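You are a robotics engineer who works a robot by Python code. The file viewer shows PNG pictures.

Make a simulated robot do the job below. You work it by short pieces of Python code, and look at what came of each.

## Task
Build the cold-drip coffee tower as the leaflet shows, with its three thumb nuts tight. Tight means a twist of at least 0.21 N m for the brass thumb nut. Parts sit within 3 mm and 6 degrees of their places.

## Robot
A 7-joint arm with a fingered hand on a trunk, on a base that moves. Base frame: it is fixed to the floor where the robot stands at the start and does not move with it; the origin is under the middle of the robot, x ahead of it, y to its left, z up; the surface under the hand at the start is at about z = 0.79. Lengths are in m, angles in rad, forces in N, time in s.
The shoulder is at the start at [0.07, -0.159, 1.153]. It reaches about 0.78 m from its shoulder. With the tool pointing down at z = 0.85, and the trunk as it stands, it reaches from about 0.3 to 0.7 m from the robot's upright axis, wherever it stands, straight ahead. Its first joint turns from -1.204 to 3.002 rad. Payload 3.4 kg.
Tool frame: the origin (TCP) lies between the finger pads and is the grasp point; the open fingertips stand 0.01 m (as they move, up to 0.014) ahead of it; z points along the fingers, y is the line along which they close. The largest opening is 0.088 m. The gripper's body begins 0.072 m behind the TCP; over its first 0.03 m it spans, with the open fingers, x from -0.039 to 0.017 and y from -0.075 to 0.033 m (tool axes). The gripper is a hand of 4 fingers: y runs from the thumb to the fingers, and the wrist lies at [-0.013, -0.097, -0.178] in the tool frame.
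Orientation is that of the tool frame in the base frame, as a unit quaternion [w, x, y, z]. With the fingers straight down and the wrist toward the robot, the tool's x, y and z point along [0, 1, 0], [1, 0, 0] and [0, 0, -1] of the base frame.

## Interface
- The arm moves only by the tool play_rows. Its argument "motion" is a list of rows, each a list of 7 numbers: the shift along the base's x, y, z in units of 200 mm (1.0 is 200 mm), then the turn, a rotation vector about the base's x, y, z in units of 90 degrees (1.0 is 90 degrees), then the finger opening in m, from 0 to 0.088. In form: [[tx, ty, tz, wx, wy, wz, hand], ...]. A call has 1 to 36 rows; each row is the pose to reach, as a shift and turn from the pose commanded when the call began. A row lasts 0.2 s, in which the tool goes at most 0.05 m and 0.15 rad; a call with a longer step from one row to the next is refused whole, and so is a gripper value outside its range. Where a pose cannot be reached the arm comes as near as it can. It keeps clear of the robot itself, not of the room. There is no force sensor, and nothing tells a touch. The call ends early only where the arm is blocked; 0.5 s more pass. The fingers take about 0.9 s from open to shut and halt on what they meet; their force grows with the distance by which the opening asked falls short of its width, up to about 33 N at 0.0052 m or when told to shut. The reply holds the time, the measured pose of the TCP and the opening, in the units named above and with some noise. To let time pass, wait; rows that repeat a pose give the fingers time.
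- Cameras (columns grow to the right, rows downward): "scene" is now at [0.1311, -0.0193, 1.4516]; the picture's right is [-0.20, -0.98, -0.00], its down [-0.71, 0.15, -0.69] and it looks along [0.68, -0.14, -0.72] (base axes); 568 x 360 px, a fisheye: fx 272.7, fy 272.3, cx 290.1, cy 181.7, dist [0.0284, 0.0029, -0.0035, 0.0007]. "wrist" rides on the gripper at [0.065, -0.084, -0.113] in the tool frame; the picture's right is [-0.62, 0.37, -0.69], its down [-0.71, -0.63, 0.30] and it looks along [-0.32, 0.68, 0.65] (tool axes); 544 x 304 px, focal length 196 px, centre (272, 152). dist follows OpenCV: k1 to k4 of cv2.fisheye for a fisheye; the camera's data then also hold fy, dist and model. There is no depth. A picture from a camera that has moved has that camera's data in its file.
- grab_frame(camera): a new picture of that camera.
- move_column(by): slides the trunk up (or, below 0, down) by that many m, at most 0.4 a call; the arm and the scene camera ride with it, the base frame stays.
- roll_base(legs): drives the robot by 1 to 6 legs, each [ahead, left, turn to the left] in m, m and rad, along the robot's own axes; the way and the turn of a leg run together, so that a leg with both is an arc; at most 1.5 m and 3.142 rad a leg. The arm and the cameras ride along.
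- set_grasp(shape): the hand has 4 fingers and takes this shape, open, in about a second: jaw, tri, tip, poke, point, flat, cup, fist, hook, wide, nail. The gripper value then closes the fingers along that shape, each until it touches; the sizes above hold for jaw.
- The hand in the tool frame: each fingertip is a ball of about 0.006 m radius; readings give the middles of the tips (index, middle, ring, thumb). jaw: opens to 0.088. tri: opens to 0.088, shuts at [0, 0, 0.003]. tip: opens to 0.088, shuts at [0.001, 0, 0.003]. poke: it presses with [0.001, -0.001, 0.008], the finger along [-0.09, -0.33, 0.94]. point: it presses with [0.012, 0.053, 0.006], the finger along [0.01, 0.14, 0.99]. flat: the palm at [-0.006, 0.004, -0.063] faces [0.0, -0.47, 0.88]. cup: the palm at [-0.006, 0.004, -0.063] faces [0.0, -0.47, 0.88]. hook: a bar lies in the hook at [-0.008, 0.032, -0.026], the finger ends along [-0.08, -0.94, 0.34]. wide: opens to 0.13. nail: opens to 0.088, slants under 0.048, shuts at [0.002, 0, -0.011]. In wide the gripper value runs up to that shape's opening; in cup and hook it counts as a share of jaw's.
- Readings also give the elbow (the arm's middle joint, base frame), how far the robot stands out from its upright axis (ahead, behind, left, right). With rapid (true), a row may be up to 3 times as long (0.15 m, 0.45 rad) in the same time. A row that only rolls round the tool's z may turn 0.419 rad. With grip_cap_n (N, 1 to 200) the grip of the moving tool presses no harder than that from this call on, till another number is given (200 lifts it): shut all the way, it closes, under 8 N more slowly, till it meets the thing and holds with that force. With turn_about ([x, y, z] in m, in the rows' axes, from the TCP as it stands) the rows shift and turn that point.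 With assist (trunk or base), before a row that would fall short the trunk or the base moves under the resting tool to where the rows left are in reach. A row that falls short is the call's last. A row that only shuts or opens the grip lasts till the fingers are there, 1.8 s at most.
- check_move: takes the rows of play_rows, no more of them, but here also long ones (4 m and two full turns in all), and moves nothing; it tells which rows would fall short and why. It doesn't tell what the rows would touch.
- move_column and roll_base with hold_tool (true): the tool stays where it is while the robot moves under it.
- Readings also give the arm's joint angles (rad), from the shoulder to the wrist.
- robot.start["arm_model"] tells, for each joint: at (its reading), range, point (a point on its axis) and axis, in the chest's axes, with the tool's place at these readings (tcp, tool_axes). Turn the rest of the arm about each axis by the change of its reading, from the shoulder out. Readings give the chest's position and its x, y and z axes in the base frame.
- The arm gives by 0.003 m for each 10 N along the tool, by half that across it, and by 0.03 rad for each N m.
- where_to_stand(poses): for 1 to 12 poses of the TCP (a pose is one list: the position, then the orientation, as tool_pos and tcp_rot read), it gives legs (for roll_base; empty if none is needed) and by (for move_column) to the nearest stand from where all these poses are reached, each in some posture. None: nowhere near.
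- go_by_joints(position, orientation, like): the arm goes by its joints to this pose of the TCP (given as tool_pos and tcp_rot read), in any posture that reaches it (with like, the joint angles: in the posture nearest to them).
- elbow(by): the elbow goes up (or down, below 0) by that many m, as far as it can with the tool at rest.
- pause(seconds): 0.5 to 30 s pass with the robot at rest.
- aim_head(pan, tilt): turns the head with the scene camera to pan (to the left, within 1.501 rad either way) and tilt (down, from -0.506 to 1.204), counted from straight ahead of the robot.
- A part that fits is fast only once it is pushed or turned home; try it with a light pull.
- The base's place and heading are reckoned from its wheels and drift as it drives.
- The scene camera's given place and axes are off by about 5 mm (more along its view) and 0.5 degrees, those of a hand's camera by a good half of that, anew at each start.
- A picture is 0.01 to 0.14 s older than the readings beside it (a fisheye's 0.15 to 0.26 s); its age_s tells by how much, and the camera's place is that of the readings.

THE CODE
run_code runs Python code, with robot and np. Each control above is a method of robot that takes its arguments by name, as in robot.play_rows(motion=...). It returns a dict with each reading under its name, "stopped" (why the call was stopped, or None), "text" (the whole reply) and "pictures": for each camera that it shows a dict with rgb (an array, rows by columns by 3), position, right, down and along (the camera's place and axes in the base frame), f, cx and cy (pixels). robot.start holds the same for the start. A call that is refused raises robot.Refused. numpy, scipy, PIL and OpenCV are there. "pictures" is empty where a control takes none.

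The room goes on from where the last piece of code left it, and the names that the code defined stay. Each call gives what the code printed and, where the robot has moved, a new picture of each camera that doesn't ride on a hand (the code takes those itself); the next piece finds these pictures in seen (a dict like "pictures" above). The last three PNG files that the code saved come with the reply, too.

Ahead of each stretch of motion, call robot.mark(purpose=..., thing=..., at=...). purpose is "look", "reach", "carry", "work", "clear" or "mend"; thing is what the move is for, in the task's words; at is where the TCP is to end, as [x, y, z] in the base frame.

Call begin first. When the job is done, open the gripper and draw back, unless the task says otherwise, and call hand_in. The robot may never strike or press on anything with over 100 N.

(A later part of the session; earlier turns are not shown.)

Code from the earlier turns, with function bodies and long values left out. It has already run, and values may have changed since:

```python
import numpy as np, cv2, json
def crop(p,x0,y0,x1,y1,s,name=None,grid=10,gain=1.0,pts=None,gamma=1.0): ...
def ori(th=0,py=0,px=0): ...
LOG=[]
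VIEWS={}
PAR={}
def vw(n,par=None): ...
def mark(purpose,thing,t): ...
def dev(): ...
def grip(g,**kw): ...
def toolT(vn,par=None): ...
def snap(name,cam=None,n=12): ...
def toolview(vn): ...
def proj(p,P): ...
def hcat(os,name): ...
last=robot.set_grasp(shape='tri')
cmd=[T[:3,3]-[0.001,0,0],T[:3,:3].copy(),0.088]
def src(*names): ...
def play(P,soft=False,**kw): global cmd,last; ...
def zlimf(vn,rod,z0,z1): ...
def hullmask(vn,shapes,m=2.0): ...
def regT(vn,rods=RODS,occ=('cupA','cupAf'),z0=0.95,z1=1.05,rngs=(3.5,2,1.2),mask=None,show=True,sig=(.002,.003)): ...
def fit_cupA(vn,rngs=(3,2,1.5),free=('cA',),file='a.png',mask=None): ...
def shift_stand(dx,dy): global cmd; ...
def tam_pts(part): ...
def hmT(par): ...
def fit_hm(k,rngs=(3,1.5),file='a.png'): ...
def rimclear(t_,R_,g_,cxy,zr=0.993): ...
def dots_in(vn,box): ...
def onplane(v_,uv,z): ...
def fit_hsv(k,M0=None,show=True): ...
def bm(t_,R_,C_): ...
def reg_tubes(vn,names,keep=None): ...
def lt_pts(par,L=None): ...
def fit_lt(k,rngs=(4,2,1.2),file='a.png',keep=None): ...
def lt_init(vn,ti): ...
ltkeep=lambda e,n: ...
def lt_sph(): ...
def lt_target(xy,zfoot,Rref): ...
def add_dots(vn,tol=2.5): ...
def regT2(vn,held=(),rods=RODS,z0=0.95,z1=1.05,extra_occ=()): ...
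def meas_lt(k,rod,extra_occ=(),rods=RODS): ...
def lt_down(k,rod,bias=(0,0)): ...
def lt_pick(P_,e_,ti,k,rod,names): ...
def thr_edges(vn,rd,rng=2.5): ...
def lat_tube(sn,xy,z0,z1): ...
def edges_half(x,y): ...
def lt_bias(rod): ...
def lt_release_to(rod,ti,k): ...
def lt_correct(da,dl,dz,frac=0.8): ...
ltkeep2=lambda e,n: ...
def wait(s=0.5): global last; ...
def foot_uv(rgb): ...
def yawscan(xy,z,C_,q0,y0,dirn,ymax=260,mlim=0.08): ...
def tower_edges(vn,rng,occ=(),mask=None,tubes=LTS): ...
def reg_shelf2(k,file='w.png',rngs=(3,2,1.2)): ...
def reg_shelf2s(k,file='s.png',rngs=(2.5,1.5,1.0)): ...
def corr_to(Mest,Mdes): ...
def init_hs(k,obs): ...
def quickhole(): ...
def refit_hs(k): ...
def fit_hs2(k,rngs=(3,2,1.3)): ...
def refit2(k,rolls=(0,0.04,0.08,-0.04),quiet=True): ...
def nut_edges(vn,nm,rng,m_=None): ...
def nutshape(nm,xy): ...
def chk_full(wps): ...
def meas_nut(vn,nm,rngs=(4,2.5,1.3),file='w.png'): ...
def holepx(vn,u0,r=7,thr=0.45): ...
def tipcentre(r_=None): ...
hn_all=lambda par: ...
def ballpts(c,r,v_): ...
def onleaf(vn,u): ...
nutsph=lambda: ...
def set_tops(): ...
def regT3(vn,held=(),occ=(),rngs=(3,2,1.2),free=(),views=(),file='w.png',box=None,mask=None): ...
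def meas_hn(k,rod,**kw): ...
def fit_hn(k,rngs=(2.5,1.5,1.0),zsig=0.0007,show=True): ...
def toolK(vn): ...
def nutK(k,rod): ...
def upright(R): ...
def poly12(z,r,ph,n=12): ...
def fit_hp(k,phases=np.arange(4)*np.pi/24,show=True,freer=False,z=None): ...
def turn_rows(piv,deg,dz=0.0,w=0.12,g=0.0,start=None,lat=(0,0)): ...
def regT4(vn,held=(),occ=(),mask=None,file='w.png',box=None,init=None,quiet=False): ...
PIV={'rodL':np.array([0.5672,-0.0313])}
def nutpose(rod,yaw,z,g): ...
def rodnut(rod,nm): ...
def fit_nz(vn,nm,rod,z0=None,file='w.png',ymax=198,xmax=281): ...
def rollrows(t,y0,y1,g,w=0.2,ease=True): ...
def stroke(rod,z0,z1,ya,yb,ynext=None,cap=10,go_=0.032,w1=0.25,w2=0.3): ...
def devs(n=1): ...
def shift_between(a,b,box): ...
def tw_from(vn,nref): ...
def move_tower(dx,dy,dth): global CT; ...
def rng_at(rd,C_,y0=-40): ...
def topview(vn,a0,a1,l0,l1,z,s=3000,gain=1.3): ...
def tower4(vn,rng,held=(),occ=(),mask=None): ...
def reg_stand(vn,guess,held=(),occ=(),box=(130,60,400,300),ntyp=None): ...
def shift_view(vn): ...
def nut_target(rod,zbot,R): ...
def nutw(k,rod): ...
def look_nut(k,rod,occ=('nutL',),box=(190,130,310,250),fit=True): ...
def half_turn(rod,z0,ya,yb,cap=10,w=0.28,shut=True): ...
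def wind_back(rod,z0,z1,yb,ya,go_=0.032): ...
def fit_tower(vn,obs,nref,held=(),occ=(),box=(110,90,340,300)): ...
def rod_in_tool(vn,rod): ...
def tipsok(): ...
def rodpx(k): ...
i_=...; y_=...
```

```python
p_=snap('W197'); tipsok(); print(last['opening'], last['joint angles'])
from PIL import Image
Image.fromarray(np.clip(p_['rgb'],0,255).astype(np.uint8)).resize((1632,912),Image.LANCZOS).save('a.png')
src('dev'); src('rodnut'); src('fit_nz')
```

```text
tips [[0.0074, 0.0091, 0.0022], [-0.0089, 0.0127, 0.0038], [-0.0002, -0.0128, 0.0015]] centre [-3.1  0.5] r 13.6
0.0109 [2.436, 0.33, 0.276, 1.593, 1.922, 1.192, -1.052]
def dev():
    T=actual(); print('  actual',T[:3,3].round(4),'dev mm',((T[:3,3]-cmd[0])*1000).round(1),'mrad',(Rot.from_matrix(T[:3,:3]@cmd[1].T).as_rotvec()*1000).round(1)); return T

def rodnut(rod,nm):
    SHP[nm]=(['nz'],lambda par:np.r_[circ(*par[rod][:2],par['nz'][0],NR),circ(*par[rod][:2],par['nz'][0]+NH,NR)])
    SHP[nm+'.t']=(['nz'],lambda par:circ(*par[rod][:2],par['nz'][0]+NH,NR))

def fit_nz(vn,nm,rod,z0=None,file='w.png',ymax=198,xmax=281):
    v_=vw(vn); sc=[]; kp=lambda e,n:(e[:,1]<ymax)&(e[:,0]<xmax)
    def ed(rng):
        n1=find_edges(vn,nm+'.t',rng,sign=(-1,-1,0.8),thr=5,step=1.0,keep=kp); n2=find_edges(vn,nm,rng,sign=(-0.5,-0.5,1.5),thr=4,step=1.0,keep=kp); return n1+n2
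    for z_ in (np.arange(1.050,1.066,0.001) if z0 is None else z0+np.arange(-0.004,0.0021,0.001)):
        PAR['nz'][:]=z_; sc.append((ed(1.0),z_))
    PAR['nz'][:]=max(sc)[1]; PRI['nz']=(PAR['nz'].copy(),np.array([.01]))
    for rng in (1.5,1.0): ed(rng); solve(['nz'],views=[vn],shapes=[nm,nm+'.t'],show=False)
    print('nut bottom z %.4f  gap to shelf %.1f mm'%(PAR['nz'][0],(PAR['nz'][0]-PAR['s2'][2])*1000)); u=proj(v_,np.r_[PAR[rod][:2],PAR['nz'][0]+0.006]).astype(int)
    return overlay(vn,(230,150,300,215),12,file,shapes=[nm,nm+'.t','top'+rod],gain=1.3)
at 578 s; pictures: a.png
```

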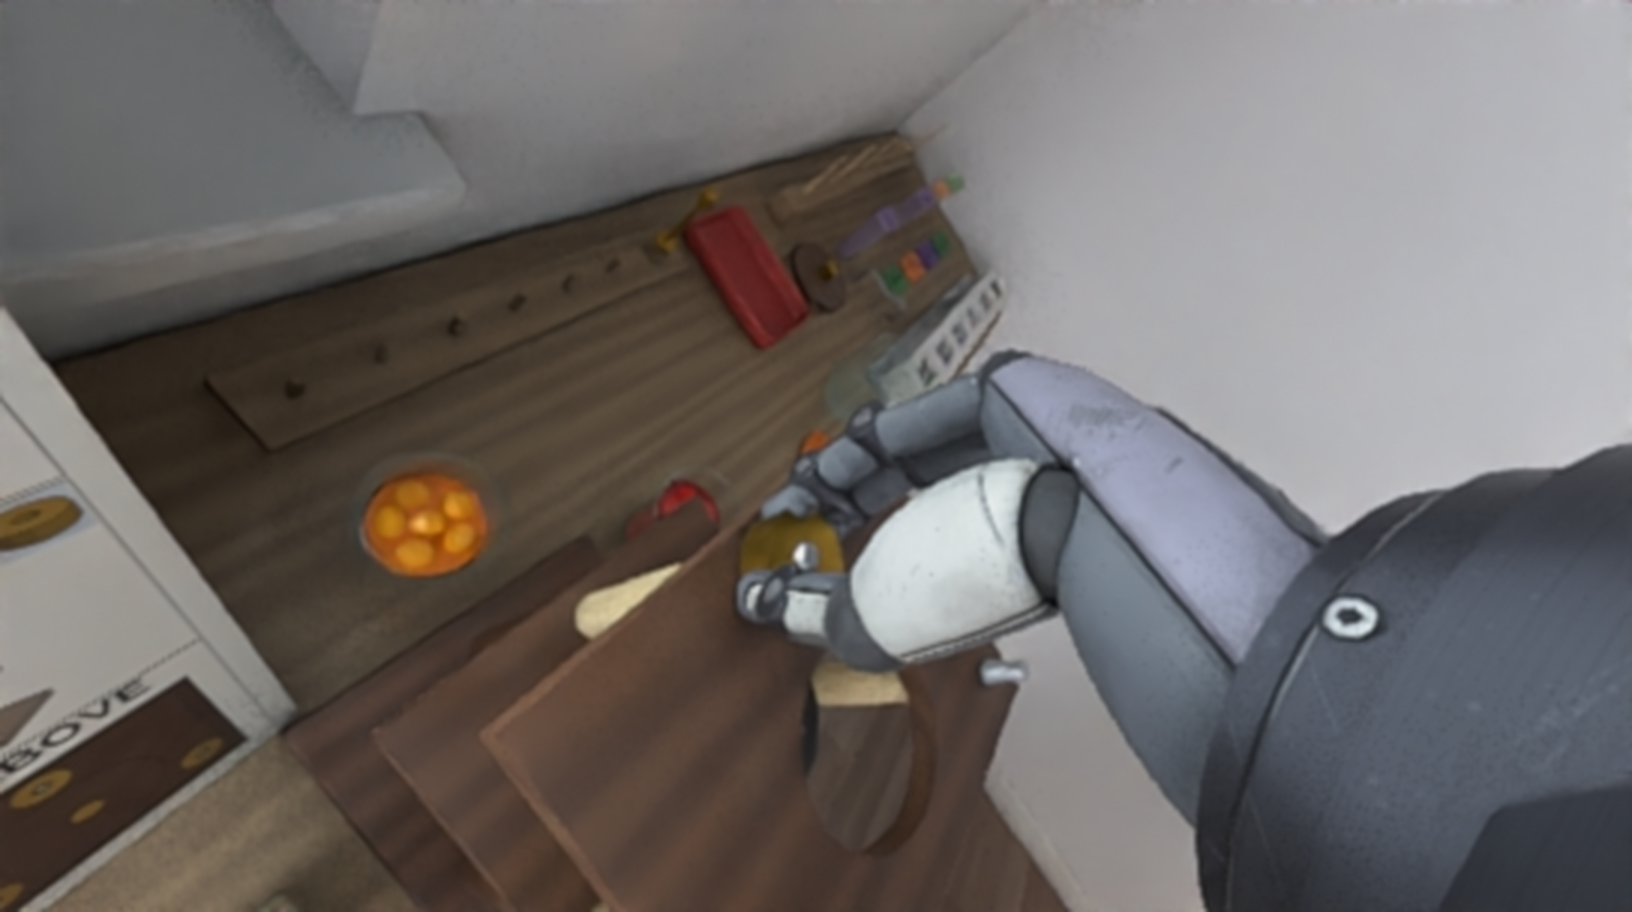

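```python
def zoom(vn,box=(225,150,310,220),s=8,gain=1.5):
    im=np.clip(VIEWS[vn]['rgb'].astype(float)*gain,0,255).astype(np.uint8); return Image.fromarray(im).crop(box).resize(((box[2]-box[0])*s,(box[3]-box[1])*s),Image.BICUBIC)
ks=[k for k in VIEWS if k[0]=='W' and k[1:].isdigit() and int(k[1:])>=170]
for k in ks:
    r_=VIEWS[k]['r']; c_,rr_=tipcentre(r_); print(k,round(r_['time'],1),r_['opening'],(c_*1000).round(1),round(rr_*1000,1),[ (np.array(r_['fingertips'][i])*1000).round(1).tolist() for i in (0,1,3)],VIEWS[k]['cmd'][0].round(4),VIEWS[k]['cmd'][2])
sel=ks[-12:]
W_=Image.new('RGB',(4*85*5,3*70*5))
from PIL import ImageDraw
for i,k in enumerate(sel):
    z_=zoom(k,s=5); ImageDraw.Draw(z_).text((4,4),k,fill=(255,255,0)); W_.paste(z_,((i%4)*425,(i//4)*350))
W_.save('a.png')
```

```text
W170 388.7 0.0312 [-1.3 -0.1] 22.8 [[7.3, 21.0, 2.6], [-6.5, 22.1, 2.7], [-0.3, -22.9, 3.4]] [ 0.5677 -0.031   1.0658] 0.032
W171 425.0 0.0329 [-1.8  0.1] 23.1 [[7.2, 21.4, 2.9], [-6.6, 22.7, 2.3], [-0.2, -23.0, 1.7]] [ 0.5677 -0.031   1.0645] 0.032
W172 460.4 0.0315 [-0.6  0.3] 23.3 [[7.0, 22.3, 4.1], [-8.0, 22.4, 2.4], [0.0, -22.9, 3.2]] [ 0.5677 -0.031   1.0622] 0.032
W173 460.4 0.0315 [-0.6  0.3] 23.3 [[7.0, 22.3, 4.1], [-8.0, 22.4, 2.4], [0.0, -22.9, 3.2]] [ 0.5677 -0.031   1.0622] 0.032
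W174 461.6 0.0244 [0.8 1.8] 17.2 [[7.7, 17.6, 3.4], [-6.8, 17.3, 1.9], [-0.4, -15.4, 2.4]] [ 0.5677 -0.031   1.0622] 0.0
W175 464.2 0.0172 [-3.   0.9] 16.7 [[7.8, 13.6, 2.8], [-7.1, 17.1, 2.6], [-9.0, -14.7, 0.8]] [ 0.5677 -0.031   1.0622] 0.0
W176 465.9 0.0376 [1.  0.8] 25.0 [[7.3, 25.0, 3.1], [-7.5, 24.3, 2.6], [0.2, -24.1, 1.9]] [ 0.5677 -0.031   1.0622] 0.036
W177 466.9 0.0403 [-0.5 -0.4] 27.5 [[7.2, 26.0, 3.0], [-7.9, 26.1, 2.9], [0.4, -27.8, 2.1]] [ 0.5677 -0.028   1.0972] 0.04
W178 472.6 0.0404 [-0.5 -0.4] 27.5 [[7.2, 26.0, 3.0], [-7.9, 26.1, 2.9], [0.4, -27.8, 2.1]] [0.6622 0.4591 0.8232] 0.041
W179 475.0 0.0203 [0.8 0.1] 17.9 [[7.7, 16.7, 3.7], [-7.9, 15.8, 3.6], [-1.2, -17.7, 2.3]] [0.6624 0.4621 0.8001] 0.0
W180 479.0 0.0201 [0.8 0.3] 17.1 [[8.1, 15.7, 3.8], [-7.9, 15.0, 3.3], [-0.5, -16.8, 2.9]] [0.635 0.2   1.105] 0.0
W181 481.0 0.0201 [0.8 0.3] 17.1 [[8.1, 15.7, 3.8], [-7.9, 15.0, 3.3], [-0.5, -16.8, 2.9]] [ 0.6492 -0.0033  1.1071] 0.0
W182 482.4 0.0201 [0.8 0.3] 17.1 [[8.1, 15.7, 3.8], [-7.9, 15.0, 3.3], [-0.5, -16.8, 2.9]] [ 0.6584 -0.0931  1.0872] 0.0
W183 483.8 0.0201 [0.2 0.1] 17.3 [[7.3, 15.8, 3.3], [-8.5, 15.0, 2.7], [-0.9, -17.2, 2.5]] [ 0.6572 -0.091   1.0809] 0.0
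W184 485.5 0.0191 [1.6 1.4] 16.9 [[8.6, 16.8, 2.7], [-8.5, 15.0, 2.7], [-1.0, -15.3, 2.6]] [ 0.6563 -0.0901  1.0784] 0.0
W185 487.8 0.0205 [0.4 0.3] 17.2 [[7.4, 16.0, 4.3], [-8.5, 15.0, 2.7], [0.2, -16.9, 2.4]] [ 0.6571 -0.0891  1.0734] 0.0
W186 494.0 0.0306 [-0.3  0.1] 23.1 [[7.2, 21.9, 3.5], [-8.0, 21.8, 4.5], [-0.1, -23.0, 3.1]] [ 0.6581 -0.0903  1.0695] 0.032
W187 540.9 0.0319 [0.9 0.8] 22.6 [[7.8, 22.3, 2.8], [-7.9, 21.6, 2.9], [0.8, -21.8, 2.9]] [ 0.6582 -0.0903  1.0646] 0.032
W188 559.1 0.0089 [4.1 1. ] 12.7 [[8.9, 12.8, 4.3], [-7.6, 6.1, 1.4], [-5.8, -7.0, 0.3]] [ 0.6582 -0.0903  1.0636] 0.0
W189 563.6 0.0355 [-0.7  0.8] 24.4 [[6.7, 24.1, 3.1], [-7.5, 24.3, 3.2], [0.0, -23.6, 2.4]] [ 0.6582 -0.0903  1.0636] 0.036
W190 567.6 0.0032 [0.9 6.6] 10.3 [[9.5, 1.1, 2.1], [-8.5, 10.8, 2.8], [1.0, 16.9, -10.0]] [ 0.6588 -0.0908  1.063 ] 0.0
W191 571.0 0.0336 [-1.3  0.4] 24.3 [[7.6, 23.0, 2.9], [-6.7, 24.1, 3.2], [0.5, -23.8, 1.3]] [ 0.6608 -0.0888  1.087 ] 0.036
W192 572.4 0.0347 [0.6 0.1] 23.9 [[7.6, 23.0, 2.9], [-7.1, 22.8, 2.6], [0.5, -23.8, 1.3]] [ 0.664  -0.0999  1.0635] 0.034
W193 574.2 0.0152 [-0.2 -0. ] 14.1 [[6.7, 12.3, 3.4], [-7.7, 12.0, 3.5], [1.1, -14.1, 2.2]] [ 0.664  -0.0999  1.0635] 0.0
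W194 576.4 0.0126 [-3.   0.6] 13.4 [[7.4, 9.1, 2.2], [-8.9, 12.7, 3.8], [-1.4, -12.7, 2.0]] [ 0.664  -0.0999  1.0635] 0.0
W195 576.4 0.0126 [-3.   0.6] 13.4 [[7.4, 9.1, 2.2], [-8.9, 12.7, 3.8], [-1.4, -12.7, 2.0]] [ 0.664  -0.0999  1.0635] 0.0
W196 577.7 0.0109 [-3.1  0.5] 13.6 [[7.4, 9.1, 2.2], [-8.9, 12.7, 3.8], [-0.2, -12.8, 1.5]] [ 0.6632 -0.1002  1.0635] 0.0
W197 577.7 0.0109 [-3.1  0.5] 13.6 [[7.4, 9.1, 2.2], [-8.9, 12.7, 3.8], [-0.2, -12.8, 1.5]] [ 0.6632 -0.1002  1.0635] 0.0
at 578 s; pictures: a.png
```

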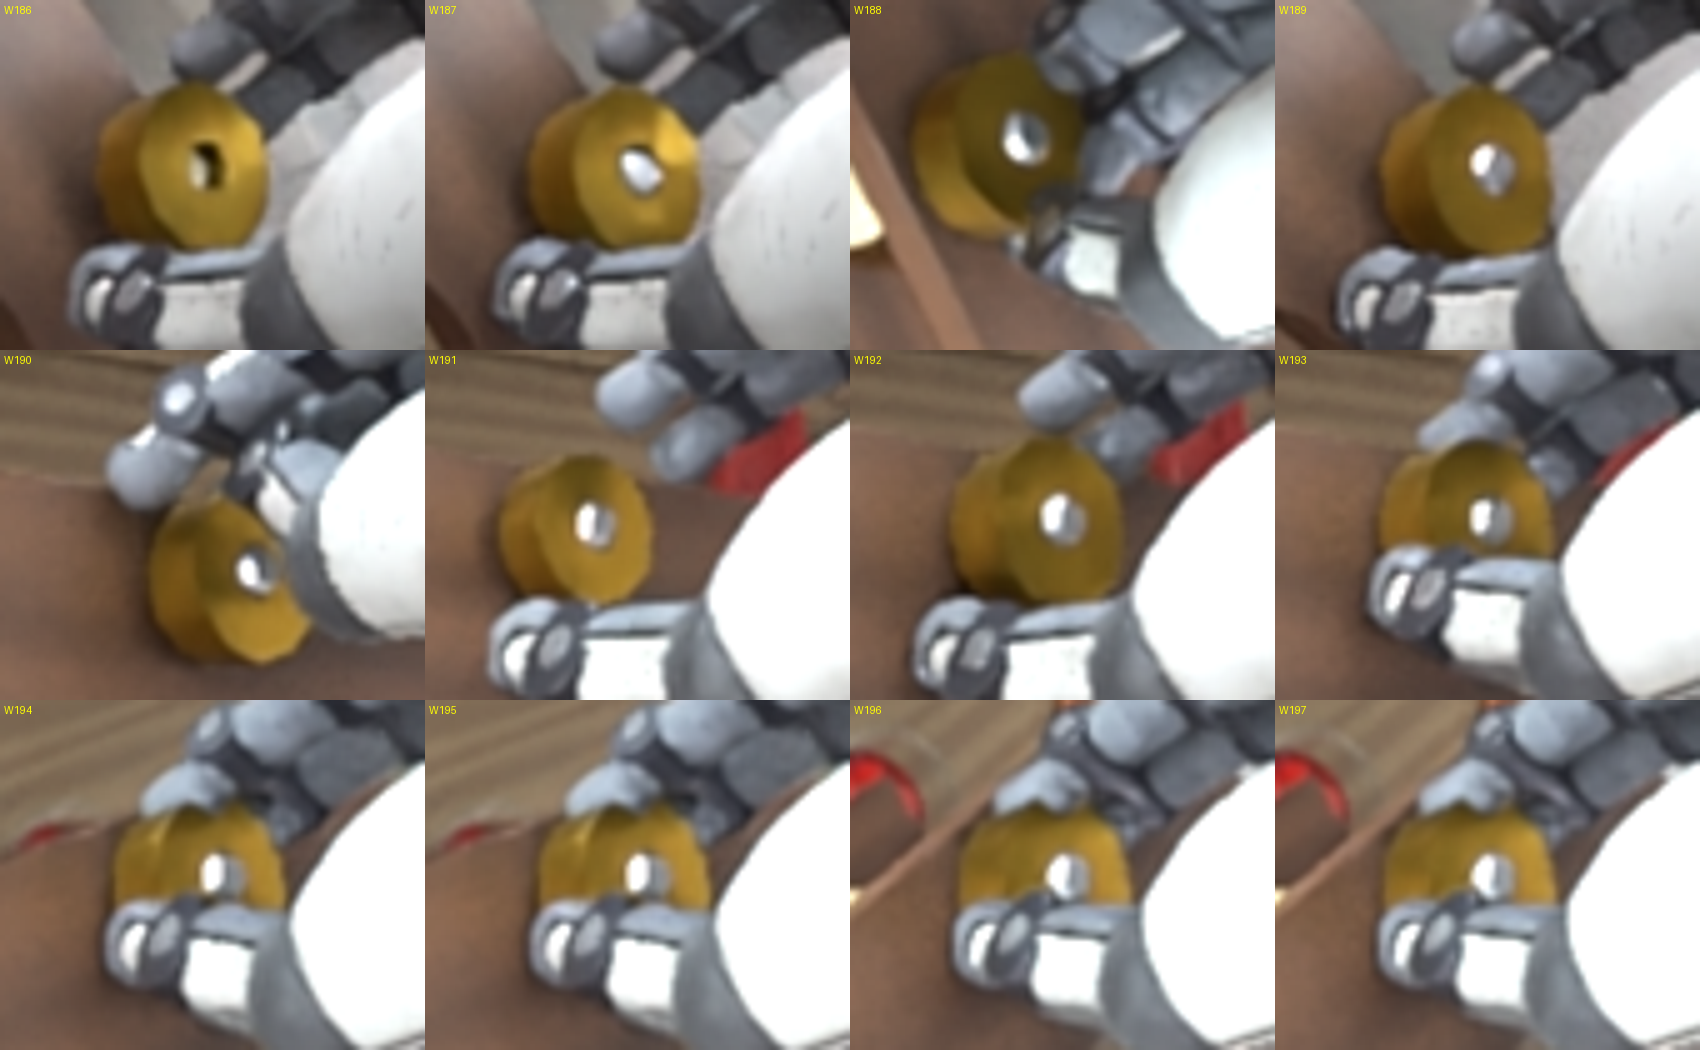

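```python
for r_,c_ in LOG:
    if r_['time']>370 and c_[2]<0.01:
        cc_,rr_=tipcentre(r_); yaw_=np.degrees(np.arctan2(c_[1][1,1],c_[1][0,1]))
        print(round(r_['time'],1),'open',r_['opening'],'c',(cc_*1000).round(1),'r',round(rr_*1000,1),[(np.array(r_['fingertips'][i])*1000).round(1).tolist() for i in (0,1,3,2)],c_[0].round(4),'yaw %.0f'%yaw_)
print(last['text'])
```

```text
461.6 open 0.0244 c [0.8 1.8] r 17.2 [[7.7, 17.6, 3.4], [-6.8, 17.3, 1.9], [-0.4, -15.4, 2.4], [-21.4, -6.4, -49.3]] [ 0.5677 -0.031   1.0622] yaw 24
464.2 open 0.0172 c [-3.   0.9] r 16.7 [[7.8, 13.6, 2.8], [-7.1, 17.1, 2.6], [-9.0, -14.7, 0.8], [-20.9, -3.2, -54.7]] [ 0.5677 -0.031   1.0622] yaw -21
475.0 open 0.0203 c [0.8 0.1] r 17.9 [[7.7, 16.7, 3.7], [-7.9, 15.8, 3.6], [-1.2, -17.7, 2.3], [-21.0, -6.3, -48.9]] [0.6624 0.4621 0.8001] yaw 14
479.0 open 0.0201 c [0.8 0.3] r 17.1 [[8.1, 15.7, 3.8], [-7.9, 15.0, 3.3], [-0.5, -16.8, 2.9], [-20.8, -4.3, -54.2]] [0.635 0.2   1.105] yaw 8
482.4 open 0.0201 c [0.8 0.3] r 17.1 [[8.1, 15.7, 3.8], [-7.9, 15.0, 3.3], [-0.5, -16.8, 2.9], [-20.8, -4.3, -54.2]] [ 0.6584 -0.0931  1.0872] yaw 8
483.8 open 0.0201 c [0.2 0.1] r 17.3 [[7.3, 15.8, 3.3], [-8.5, 15.0, 2.7], [-0.9, -17.2, 2.5], [-20.8, -4.3, -54.2]] [ 0.6572 -0.091   1.0809] yaw 8
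485.5 open 0.0191 c [1.6 1.4] r 16.9 [[8.6, 16.8, 2.7], [-8.5, 15.0, 2.7], [-1.0, -15.3, 2.6], [-20.8, -4.3, -54.2]] [ 0.6563 -0.0901  1.0784] yaw -42
487.8 open 0.0205 c [0.4 0.3] r 17.2 [[7.4, 16.0, 4.3], [-8.5, 15.0, 2.7], [0.2, -16.9, 2.4], [-20.8, -4.3, -54.2]] [ 0.6571 -0.0891  1.0734] yaw -112
489.5 open 0.0195 c [0.8 0.3] r 17.4 [[7.2, 16.5, 2.7], [-8.5, 15.0, 2.7], [-2.0, -16.9, 2.7], [-20.8, -4.3, -54.2]] [ 0.6585 -0.0894  1.0714] yaw -157
544.7 open 0.0171 c [0.9 0.9] r 14.0 [[6.5, 13.7, 2.0], [-7.4, 12.1, 2.8], [-0.7, -13.0, 1.1], [-22.4, -4.0, -54.6]] [ 0.6582 -0.0903  1.0646] yaw -160
551.9 open 0.02 c [1.  0.5] r 16.5 [[7.1, 15.8, 3.5], [-6.8, 15.0, 2.7], [-2.8, -15.6, 2.0], [-21.0, -3.4, -55.3]] [ 0.6582 -0.0903  1.0641] yaw -160
559.1 open 0.0089 c [4.1 1. ] r 12.7 [[8.9, 12.8, 4.3], [-7.6, 6.1, 1.4], [-5.8, -7.0, 0.3], [-21.8, -4.2, -54.7]] [ 0.6582 -0.0903  1.0636] yaw -160
565.2 open 0.0146 c [-1.6  0.9] r 12.9 [[8.3, 9.3, 2.6], [-7.4, 12.5, 3.1], [0.6, -11.8, 1.9], [-21.1, -6.3, -49.1]] [ 0.6588 -0.0908  1.063 ] yaw 0
567.6 open 0.0032 c [0.9 6.6] r 10.3 [[9.5, 1.1, 2.1], [-8.5, 10.8, 2.8], [1.0, 16.9, -10.0], [-20.9, -3.6, -54.5]] [ 0.6588 -0.0908  1.063 ] yaw -42
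570.1 open 0.0023 c [2.4 9.1] r 9.2 [[7.2, 1.3, 2.2], [-4.8, 14.8, 5.7], [-2.5, 1.4, -0.7], [-20.9, -4.9, -52.8]] [ 0.6608 -0.0888  1.083 ] yaw -42
573.2 open 0.0204 c [ 2.3 -0.8] r 17.3 [[7.2, 15.8, 3.0], [-6.8, 13.9, 4.0], [-0.3, -17.9, 2.9], [-20.8, -6.6, -46.7]] [ 0.664  -0.0999  1.0635] yaw -42
574.2 open 0.0152 c [-0.2 -0. ] r 14.1 [[6.7, 12.3, 3.4], [-7.7, 12.0, 3.5], [1.1, -14.1, 2.2], [-21.2, -5.5, -51.3]] [ 0.664  -0.0999  1.0635] yaw -42
575.2 open 0.0146 c [-3.   0.6] r 13.4 [[7.4, 9.1, 2.2], [-8.1, 13.0, 3.1], [0.0, -12.5, 1.9], [-20.7, -4.0, -55.0]] [ 0.664  -0.0999  1.0635] yaw -54
576.4 open 0.0126 c [-3.   0.6] r 13.4 [[7.4, 9.1, 2.2], [-8.9, 12.7, 3.8], [-1.4, -12.7, 2.0], [-20.7, -4.0, -55.0]] [ 0.664  -0.0999  1.0635] yaw -66
577.7 open 0.0109 c [-3.1  0.5] r 13.6 [[7.4, 9.1, 2.2], [-8.9, 12.7, 3.8], [-0.2, -12.8, 1.5], [-20.7, -4.0, -55.0]] [ 0.6632 -0.1002  1.0635] yaw -81
time: 577.7
tool_pos: [0.6075, -0.3101, 1.0655]
tcp_rot: [-0.001, 0.997, -0.082, 0.0]
opening: 0.0109
shape: tri
fingertips: [[0.0074, 0.0091, 0.0022], [-0.0089, 0.0127, 0.0038], [-0.0207, -0.004, -0.055], [-0.0002, -0.0128, 0.0015]]
joint angles: [2.436, 0.33, 0.276, 1.593, 1.922, 1.192, -1.052]
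elbow: [0.3544, -0.2011, 1.3907]
joints allow a turn about the tool's z of: [1.571, -1.745]
trunk travel left (down, up): [-0.829, 0.011]
robot x, y, heading: [0.1799, 0.1107, -0.315]
stands out: [0.607, 0.256, 0.244, 0.314]
chest position: [0.1816, 0.1098, 1.2066]
chest axes: [[0.9501, -0.312, -0.0022], [0.312, 0.9501, 0.0007], [0.0019, -0.0014, 1.0]]
head pan, tilt: [-0.206, 0.808]
at 578 s; pictures: none, as the robot has not moved
```

```python
sel=['W192','W193','W194','W197','W174','W175']
W_=Image.new('RGB',(3*52*12,2*48*12))
for i,k in enumerate(sel):
    im=VIEWS[k]['rgb'].astype(float)[160:208,238:290]; im=np.clip(im*200/np.percentile(im[...,0][(im[...,0]-im[...,2])>45],97),0,255).astype(np.uint8)
    z_=Image.fromarray(im).resize((52*12,48*12),Image.LANCZOS); ImageDraw.Draw(z_).text((4,4),k,fill=(255,255,0)); W_.paste(z_,((i%3)*624,(i//3)*576))
W_.save('a.png')
```

```text
at 578 s; pictures: a.png
```

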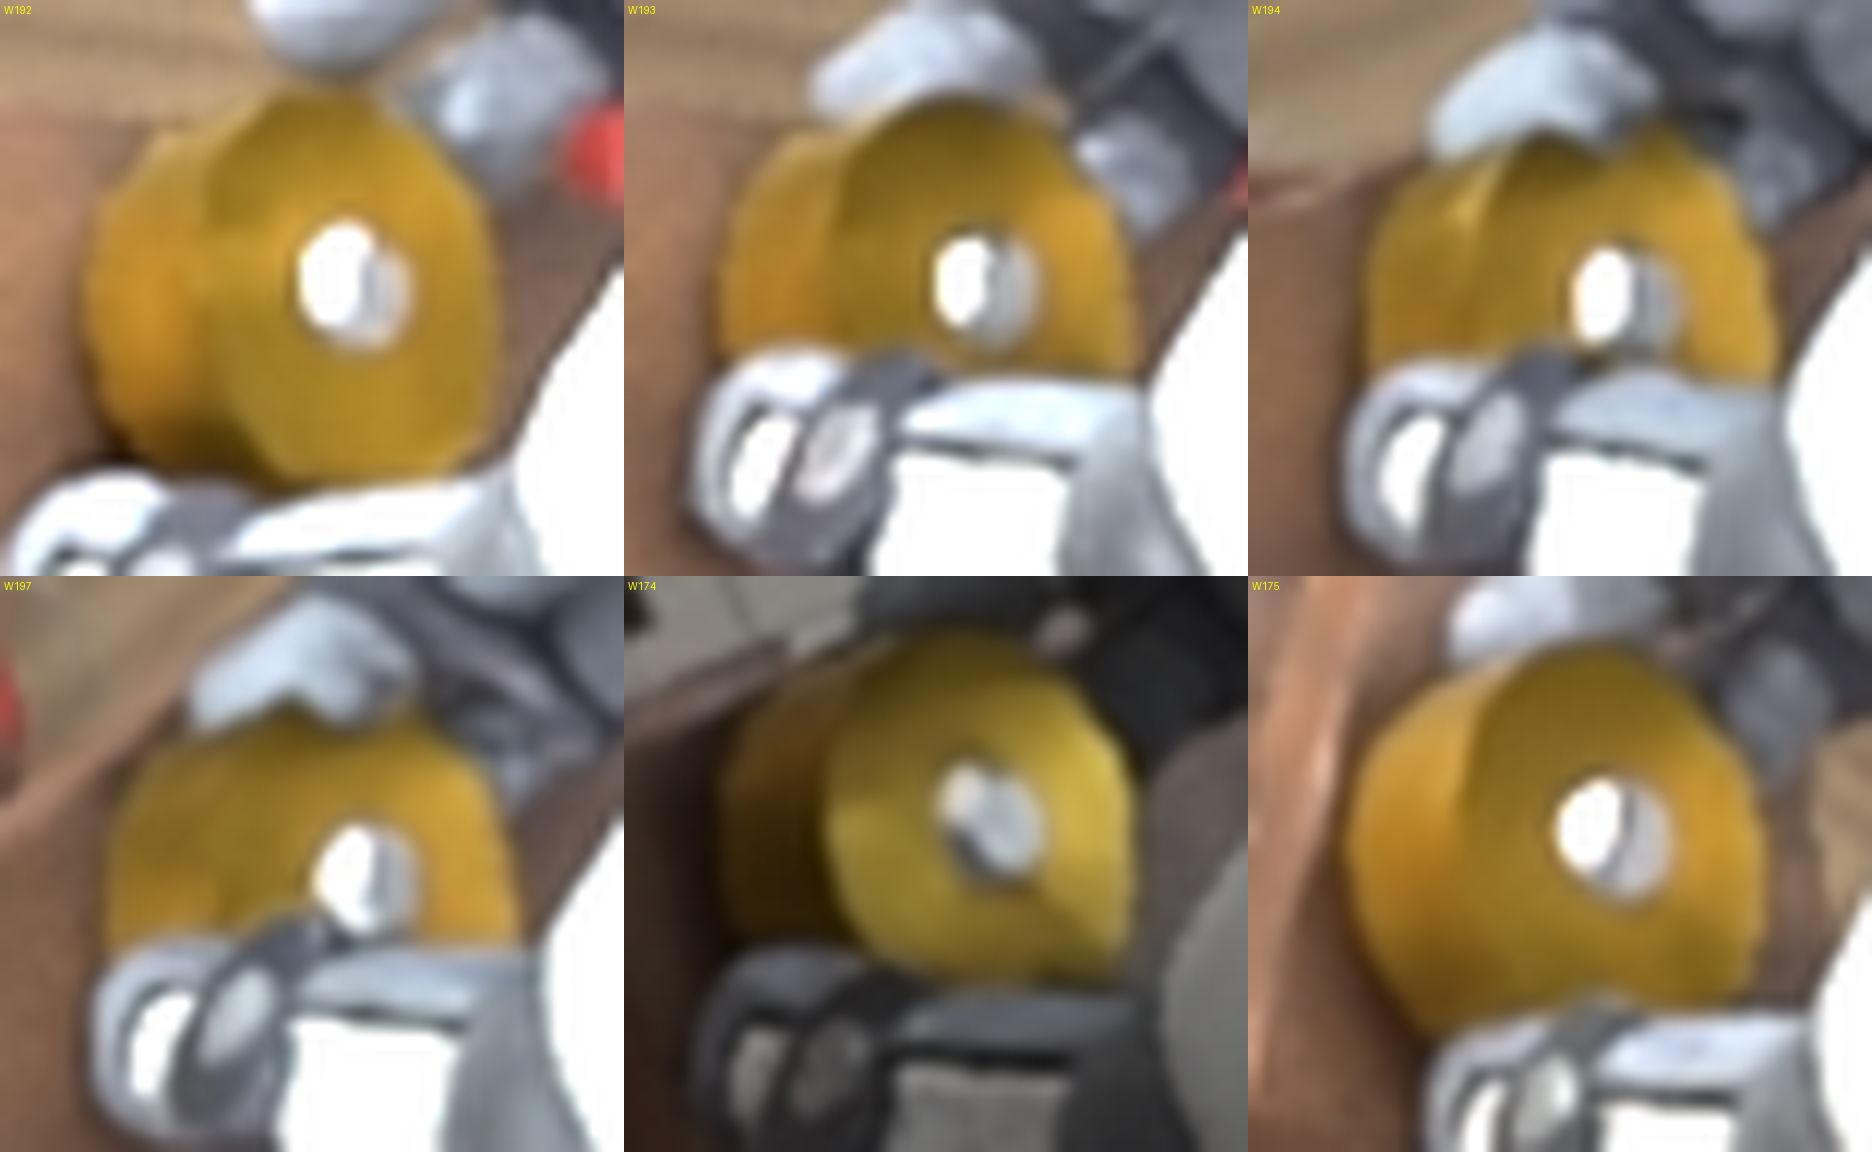

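```python
from scipy.ndimage import map_coordinates, gaussian_filter1d
def nutprofile(vn,rod,zb=1.0548,ch=(0,1,-0.6)):
    v_=vw(vn); im=VIEWS[vn]['rgb'].astype(float)@np.array(ch); c0=PAR[rod][:2].copy()
    cam=v_['position'] if 'position' in v_ else None
    return v_,im
v_=vw('W197'); print(v_.keys()); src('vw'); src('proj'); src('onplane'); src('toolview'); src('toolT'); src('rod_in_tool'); print(PAR['rodB'],PAR['nz'])
```

```text
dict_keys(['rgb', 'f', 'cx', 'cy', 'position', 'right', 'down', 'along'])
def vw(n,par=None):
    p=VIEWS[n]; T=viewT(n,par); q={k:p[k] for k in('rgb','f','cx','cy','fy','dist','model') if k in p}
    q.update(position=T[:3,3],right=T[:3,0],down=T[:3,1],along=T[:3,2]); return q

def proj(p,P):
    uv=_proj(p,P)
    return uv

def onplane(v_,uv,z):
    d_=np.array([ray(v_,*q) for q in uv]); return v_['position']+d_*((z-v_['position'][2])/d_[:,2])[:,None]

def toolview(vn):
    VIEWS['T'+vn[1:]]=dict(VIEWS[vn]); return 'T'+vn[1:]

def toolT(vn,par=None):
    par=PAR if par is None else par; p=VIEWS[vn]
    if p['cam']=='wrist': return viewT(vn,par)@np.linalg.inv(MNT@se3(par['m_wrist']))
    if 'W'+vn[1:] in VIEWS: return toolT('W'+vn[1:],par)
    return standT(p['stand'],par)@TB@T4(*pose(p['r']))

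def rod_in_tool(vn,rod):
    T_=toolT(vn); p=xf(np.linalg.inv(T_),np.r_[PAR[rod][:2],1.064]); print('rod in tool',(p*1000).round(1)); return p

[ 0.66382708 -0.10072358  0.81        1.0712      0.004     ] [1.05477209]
at 578 s; pictures: none, as the robot has not moved
```

```python
from scipy.optimize import least_squares
def rimtrace(vn,c0,z,angs,ch=(-0.4,1,-0.6)):
    v_=vw(vn); im=VIEWS[vn]['rgb'].astype(float)@np.array(ch); out=[]
    for a_ in angs:
        rr=np.linspace(0.009,0.019,81); P_=np.c_[c0[0]+rr*np.cos(a_),c0[1]+rr*np.sin(a_),np.full(81,z)]; uv=proj(v_,P_)
        s_=map_coordinates(im,[uv[:,1],uv[:,0]],order=3); g_=-gaussian_filter1d(s_,3,order=1); i=np.argmax(g_[8:-8])+8; w_=np.clip(g_[i-8:i+9],0,None)**2
        out.append((a_,(rr[i-8:i+9]*w_).sum()/w_.sum(),g_[i]))
    return np.array(out)
def ngon(a_,ph,n=12): x=(a_-ph)%(2*np.pi/n)-np.pi/n; return np.cos(np.pi/n)/np.cos(x)
def nutphase(vn,rodpix,show=True):
    v_=vw(vn); c0=onplane(v_,[rodpix],1.0668)[0][:2]; T_=toolT(vn); ax=np.arctan2(T_[1,0],T_[0,0])
    # tool angle th (x toward y) -> world angle ax-th
    A=rimtrace(vn,c0,1.0548,ax-np.radians(np.arange(-35,50,2.5))); B=rimtrace(vn,c0,1.0668,ax-np.radians(np.arange(130,190,2.5)))
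    res=[]
    for ph in np.radians(np.arange(0,30,1.0)):
        e_=0
        for S_ in (A,B):
            y=S_[:,1]-0.014*ngon(S_[:,0],ph); x=S_[:,0]-S_[:,0].mean(); X=np.c_[np.ones(len(x)),x,x**2]; e_+=((y-X@np.linalg.lstsq(X,y,rcond=None)[0])**2).sum()
        res.append(np.sqrt(e_/(len(A)+len(B)))*1000)
    print(vn,'hand yaw %.1f'%np.degrees(ax),'phase',np.argmin(res),'rms best %.3f worst %.3f'%(min(res),max(res)))
    if show: print('  A',(A[:,1]*1000).round(1).tolist()); print('  B',(B[:,1]*1000).round(1).tolist())
for k,px in (('W192',(266.5,183.3)),('W193',(266.8,183.6)),('W194',(268.3,184.6)),('W195',(268.3,184.6)),('W196',(267.3,185.0)),('W197',(267.3,185.0))): nutphase(k,px)
```

```text
W192 hand yaw 48.2 phase 20 rms best 0.111 worst 0.242
  A [12.0, 12.1, 12.1, 12.1, 12.0, 12.0, 11.9, 11.9, 11.9, 11.9, 12.0, 12.1, 12.2, 12.3, 12.2, 12.1, 12.0, 11.9, 11.9, 11.9, 11.9, 12.0, 12.1, 12.3, 12.5, 12.6, 12.6, 12.7, 12.8, 12.8, 13.0, 13.0, 13.0, 13.2]
  B [14.2, 14.1, 13.9, 13.9, 13.9, 14.0, 14.0, 14.2, 14.0, 13.9, 13.8, 13.8, 13.9, 14.0, 13.9, 13.9, 14.2, 14.2, 14.2, 14.3, 14.5, 14.5, 14.5, 14.5]
W193 hand yaw 48.0 phase 11 rms best 0.425 worst 0.545
  A [12.1, 12.1, 12.1, 12.2, 12.1, 12.0, 11.9, 11.8, 11.8, 11.9, 12.1, 12.2, 12.3, 12.3, 12.3, 12.4, 12.5, 12.5, 12.5, 12.6, 12.6, 12.8, 13.0, 13.1, 13.2, 13.3, 13.4, 13.4, 13.4, 13.3, 13.3, 13.4, 14.0, 14.2]
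  B [15.1, 15.0, 14.9, 14.7, 14.6, 14.6, 14.6, 14.6, 15.0, 15.0, 14.9, 14.8, 14.7, 14.4, 13.9, 11.9, 11.3, 10.4, 10.1, 9.9, 9.8, 9.6, 9.5, 9.5]
W194 hand yaw 24.2 phase 17 rms best 1.143 worst 1.245
  A [11.8, 11.9, 12.0, 12.1, 12.1, 12.1, 12.1, 12.1, 12.0, 12.0, 12.0, 12.1, 12.1, 12.1, 12.1, 12.2, 12.3, 12.3, 12.4, 12.5, 12.4, 12.3, 12.3, 12.2, 12.2, 12.1, 12.1, 12.0, 12.1, 12.0, 12.1, 12.2, 12.5, 12.6]
  B [15.1, 14.9, 14.7, 14.8, 14.8, 14.8, 15.0, 15.2, 15.4, 15.4, 15.3, 15.0, 14.5, 13.8, 13.0, 11.9, 11.0, 10.3, 10.1, 9.9, 9.7, 9.5, 16.3, 16.0]
W195 hand yaw 24.2 phase 17 rms best 1.155 worst 1.254
  A [11.9, 12.0, 12.0, 12.0, 12.1, 12.1, 12.0, 12.1, 12.1, 12.1, 12.1, 12.1, 12.1, 12.1, 12.1, 12.2, 12.2, 12.5, 12.5, 12.4, 12.2, 12.2, 12.1, 12.1, 12.1, 12.1, 12.1, 12.0, 12.1, 12.1, 12.1, 12.2, 12.4, 12.6]
  B [15.0, 15.0, 14.9, 14.7, 14.9, 15.0, 15.1, 15.3, 15.4, 15.3, 15.2, 15.0, 14.6, 13.9, 12.7, 11.6, 11.1, 10.7, 10.1, 10.0, 9.8, 9.6, 16.5, 16.3]
W196 hand yaw 9.2 phase 8 rms best 1.148 worst 1.257
  A [11.6, 11.6, 11.6, 11.6, 11.5, 11.8, 11.8, 11.7, 11.7, 11.8, 11.9, 12.0, 12.0, 12.0, 12.0, 12.1, 12.2, 12.4, 12.4, 12.4, 12.4, 12.4, 12.4, 12.5, 12.6, 12.6, 12.6, 12.5, 12.5, 12.5, 12.5, 12.5, 12.6, 12.7]
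  B [15.0, 14.9, 14.6, 14.5, 14.6, 14.7, 15.0, 15.1, 15.1, 14.9, 14.4, 13.6, 12.0, 10.6, 10.1, 10.0, 9.9, 9.7, 9.5, 16.5, 13.2, 12.8, 16.3, 15.8]
W197 hand yaw 9.2 phase 9 rms best 1.322 worst 1.446
  A [11.6, 11.6, 11.5, 11.6, 11.6, 11.7, 11.7, 11.6, 11.6, 11.6, 11.6, 11.8, 12.0, 12.0, 12.0, 12.0, 12.1, 12.2, 12.2, 12.3, 12.4, 12.5, 12.5, 12.6, 12.6, 12.6, 12.6, 12.5, 12.4, 12.3, 12.4, 12.5, 12.6, 12.8]
  B [15.0, 15.0, 15.0, 14.7, 14.6, 14.8, 15.1, 15.1, 15.1, 14.9, 14.4, 13.8, 12.0, 10.3, 10.1, 10.0, 9.8, 9.7, 9.5, 16.7, 17.5, 17.4, 12.6, 15.1]
at 578 s; pictures: none, as the robot has not moved
```

```python
mark('work','second brass thumb nut',np.r_[PIV['rodB'],1.0635])
half_turn('rodB',1.0635,-81,-106,cap=18,w=0.15,shut=False); tipsok(); snap('W198'); nutphase('W198',(267.3,185.0))
hcat([zoom('W197'),zoom('W198')]).save('a.png') if False else None
W_=Image.new('RGB',(1360,560)); W_.paste(zoom('W197'),(0,0)); W_.paste(zoom('W198'),(680,0)); W_.save('a.png')
```

```text
t 579.1 pos [ 0.6677 -0.0984  1.0644] err mm [4.5 1.8 0.9] mrad [ 0. -4.  1.] open 0.0078 stopped None
  actual [ 0.6672 -0.098   1.0641] dev mm [3.9 2.3 0.6] mrad [ 1.2 -7.5  1.3]
   twist of fingers 4.7 mm, arm 1.3 mrad [[0.006, 0.0069, 0.0015], [-0.0076, 0.0081, 0.0031], [-0.0055, -0.0109, 0.001]]
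   tips [[0.006, 0.0069, 0.0015], [-0.0076, 0.0081, 0.0031], [-0.0055, -0.0109, 0.001]] centre [-1.5 -0.8] r 10.8
W198 hand yaw -15.9 phase 7 rms best 1.817 worst 1.878
  A [14.1, 9.9, 9.7, 18.4, 9.6, 15.8, 9.7, 9.7, 16.5, 9.6, 9.6, 9.6, 15.6, 9.6, 9.6, 9.6, 9.7, 9.7, 9.8, 9.9, 9.9, 10.0, 10.0, 9.9, 9.9, 9.9, 9.9, 9.9, 9.8, 9.8, 9.8, 9.8, 9.8, 9.8]
  B [18.0, 18.2, 18.3, 18.3, 18.3, 18.2, 18.2, 18.3, 18.2, 18.2, 18.1, 17.9, 16.9, 15.7, 14.7, 14.3, 13.7, 10.3, 10.0, 9.8, 9.7, 9.5, 12.9, 12.6]
at 579 s; pictures: scene, a.png
```

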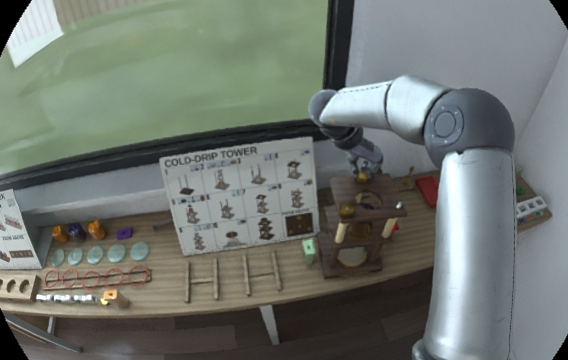

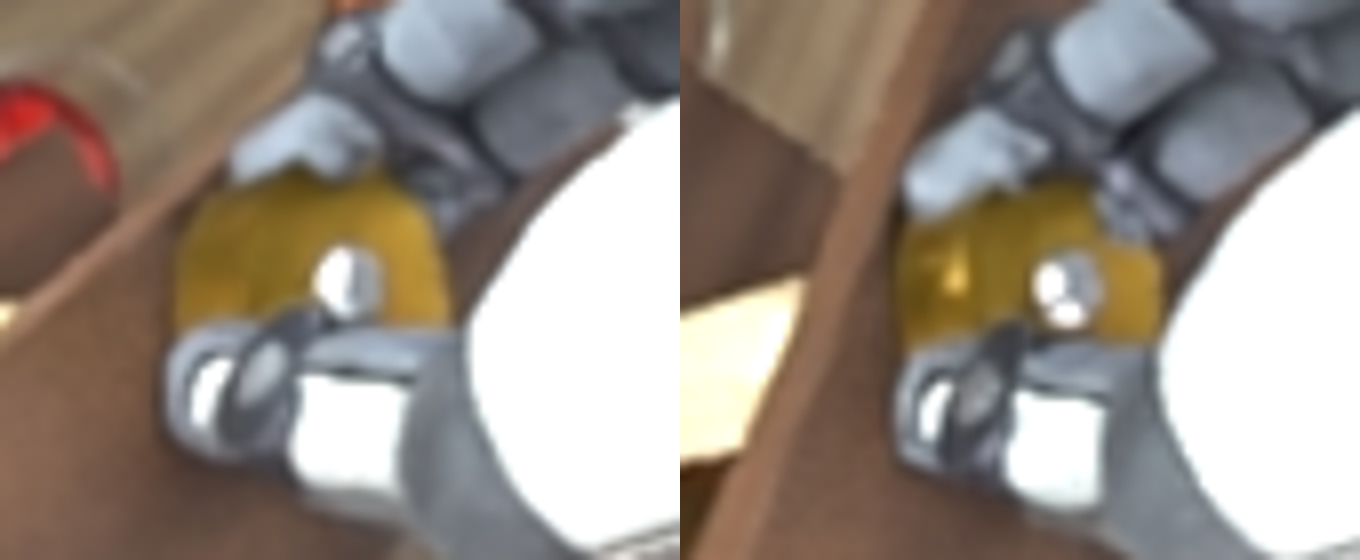

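```python
grip(0.034); dev(); tipsok(); snap('W199'); rod_in_tool('W199','rodB')
W_=Image.new('RGB',(1360,560)); W_.paste(zoom('W198'),(0,0)); W_.paste(zoom('W199'),(680,0)); W_.save('a.png')
```

```text
t 580.5 pos [ 0.6633 -0.0992  1.0646] err mm [0.1 1.1 1.1] mrad [ 2.  2. -2.] open 0.0335 stopped None
  actual [ 0.6627 -0.0988  1.0644] dev mm [-0.6  1.4  0.9] mrad [ 1.5 -0.4 -2.3]
   tips [[0.007, 0.023, 0.003], [-0.0066, 0.0244, 0.0027], [0.0005, -0.0234, 0.0028]] centre [-2.2  0.6] r 24.2
rod in tool [1.6 1.5 0.4]
at 580 s; pictures: scene, a.png
```

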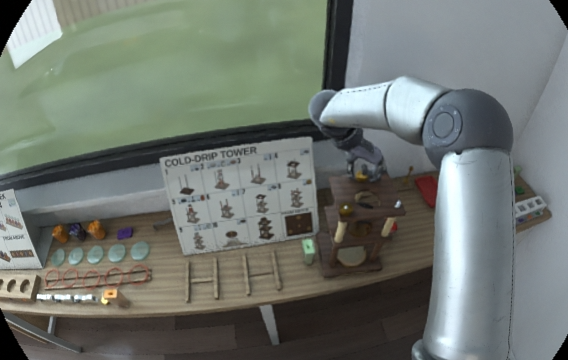

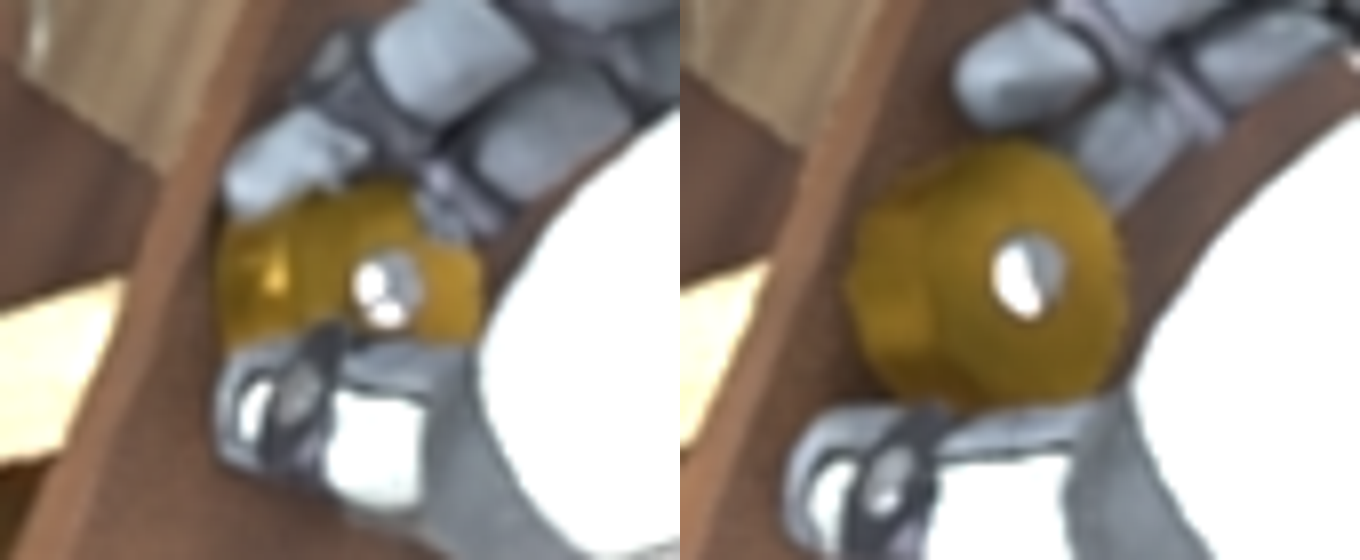

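```python
half_turn('rodB',1.063,-106,-146,cap=7,w=0.2,shut=True); tipsok(); snap('W200'); nutphase('W200',(267.3,184.0),show=True)
W_=Image.new('RGB',(1360,560)); W_.paste(zoom('W199'),(0,0)); W_.paste(zoom('W200'),(680,0)); W_.save('a.png')
```

```text
t 582.4 pos [ 0.6641 -0.0997  1.0638] err mm [0.9 0.5 0.8] mrad [2. 6. 4.] open 0.0172 stopped None
  actual [ 0.6636 -0.0986  1.0635] dev mm [0.4 1.7 0.5] mrad [1.3 3.8 3.5]
   twist of fingers 0.0 mm, arm 3.5 mrad [[0.007, 0.012, 0.0035], [-0.0077, 0.014, 0.003], [-0.0004, -0.014, 0.0024]]
   tips [[0.007, 0.012, 0.0035], [-0.0077, 0.014, 0.003], [-0.0004, -0.014, 0.0024]] centre [-2.   0.5] r 14.6
W200 hand yaw -55.8 phase 29 rms best 0.395 worst 0.523
  A [10.9, 10.9, 11.0, 11.1, 11.1, 11.1, 11.0, 10.9, 10.9, 11.0, 11.1, 11.4, 11.5, 11.6, 11.8, 12.1, 12.2, 12.2, 12.1, 12.1, 12.1, 12.8, 13.2, 13.2, 13.4, 13.7, 13.9, 14.1, 14.1, 14.0, 13.8, 13.6, 13.8, 14.2]
  B [15.4, 15.4, 15.4, 15.1, 15.2, 15.4, 15.4, 15.5, 15.6, 15.5, 15.4, 15.1, 14.9, 14.5, 14.2, 13.7, 11.7, 11.2, 10.9, 10.5, 10.2, 10.1, 10.0, 9.9]
at 582 s; pictures: scene, a.png
```

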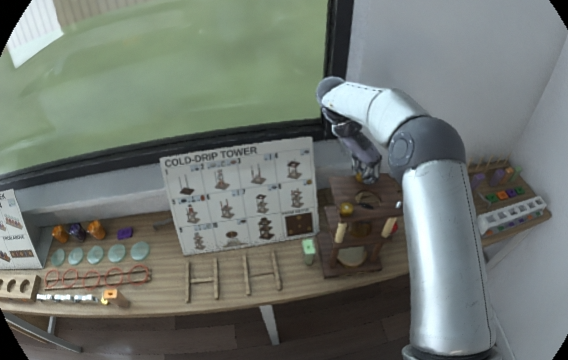

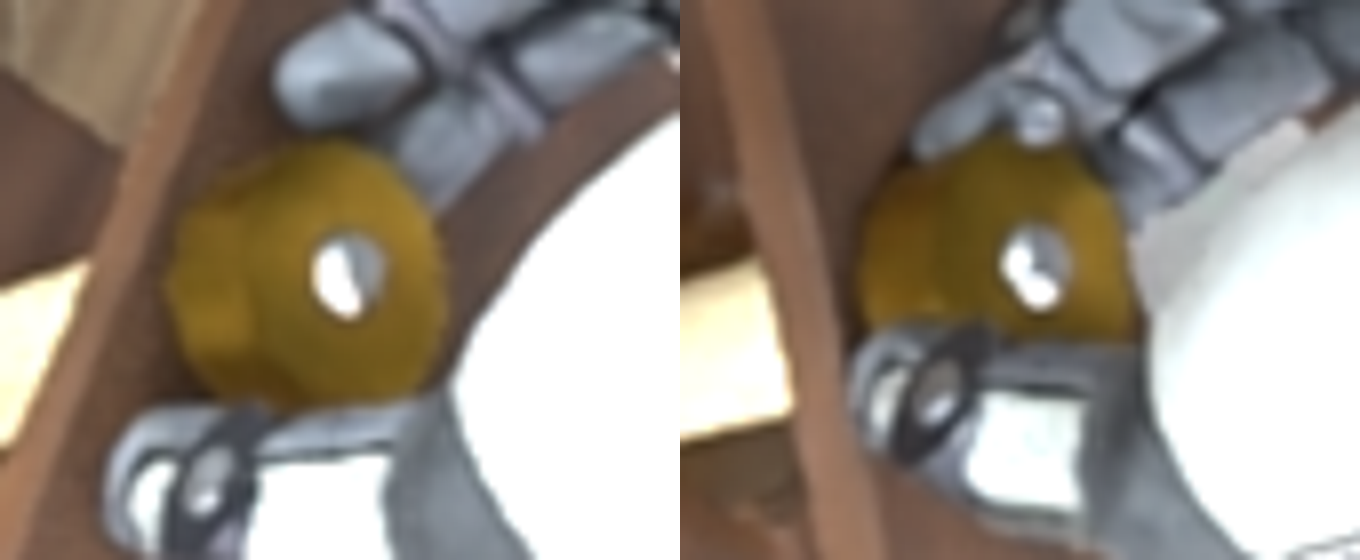

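```python
grip(0.034); dev()
t0_=np.r_[PIV['rodB']+np.array([0.0008,0.0003]),1.0635]
play(rollrows(t0_,-146,-42,0.034,0.34)+[(t0_,ori(-42),0.034)]); dev(); snap('W201',n=24); nutphase('W201',(266.5,183.3)); nutphase('W192',(266.5,183.3))
def zoom2(k,box=(238,160,290,208),s=14):
    im=VIEWS[k]['rgb'].astype(float)[box[1]:box[3],box[0]:box[2]]; im=np.clip(im*200/np.percentile(im[...,0][(im[...,0]-im[...,2])>45],97),0,255).astype(np.uint8)
    z_=Image.fromarray(im).resize((im.shape[1]*s,im.shape[0]*s),Image.LANCZOS); ImageDraw.Draw(z_).text((4,4),k,fill=(255,255,0)); return z_
def side(ims,f='a.png'):
    W_=Image.new('RGB',(sum(i.width for i in ims),max(i.height for i in ims))); x=0
    for i in ims: W_.paste(i,(x,0)); x+=i.width
    W_.save(f)
side([zoom2('W192'),zoom2('W201')])
```

```text
t 583.8 pos [ 0.6632 -0.0994  1.0636] err mm [-0.   0.8  0.6] mrad [2. 6. 2.] open 0.0334 stopped None
  actual [ 0.6629 -0.0982  1.0635] dev mm [-0.4  2.1  0.5] mrad [1.3 4.6 1.7]
t 585.9 pos [ 0.6634 -0.0972  1.064 ] err mm [-0.7  2.8  0.5] mrad [-2.  6.  4.] open 0.0335 stopped None
  actual [ 0.6633 -0.0971  1.0641] dev mm [-0.7  2.8  0.6] mrad [-0.4  4.7  4.7]
W201 hand yaw 48.3 phase 7 rms best 0.170 worst 0.226
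  A [10.1, 10.1, 10.1, 10.1, 10.1, 10.1, 10.1, 10.0, 10.0, 10.0, 10.1, 10.1, 10.1, 10.2, 10.2, 10.2, 10.2, 10.2, 10.2, 10.2, 10.2, 10.2, 10.3, 10.3, 10.4, 10.4, 10.5, 10.7, 10.9, 11.0, 11.1, 11.3, 11.4, 11.5]
  B [16.9, 16.9, 16.8, 16.6, 16.6, 16.7, 17.0, 17.1, 17.2, 17.4, 17.2, 17.3, 17.4, 17.4, 17.5, 17.4, 17.3, 17.3, 17.1, 16.9, 16.6, 16.4, 16.1, 15.9]
W192 hand yaw 48.2 phase 20 rms best 0.111 worst 0.242
  A [12.0, 12.1, 12.1, 12.1, 12.0, 12.0, 11.9, 11.9, 11.9, 11.9, 12.0, 12.1, 12.2, 12.3, 12.2, 12.1, 12.0, 11.9, 11.9, 11.9, 11.9, 12.0, 12.1, 12.3, 12.5, 12.6, 12.6, 12.7, 12.8, 12.8, 13.0, 13.0, 13.0, 13.2]
  B [14.2, 14.1, 13.9, 13.9, 13.9, 14.0, 14.0, 14.2, 14.0, 13.9, 13.8, 13.8, 13.9, 14.0, 13.9, 13.9, 14.2, 14.2, 14.2, 14.3, 14.5, 14.5, 14.5, 14.5]
at 586 s; pictures: scene, a.png
```

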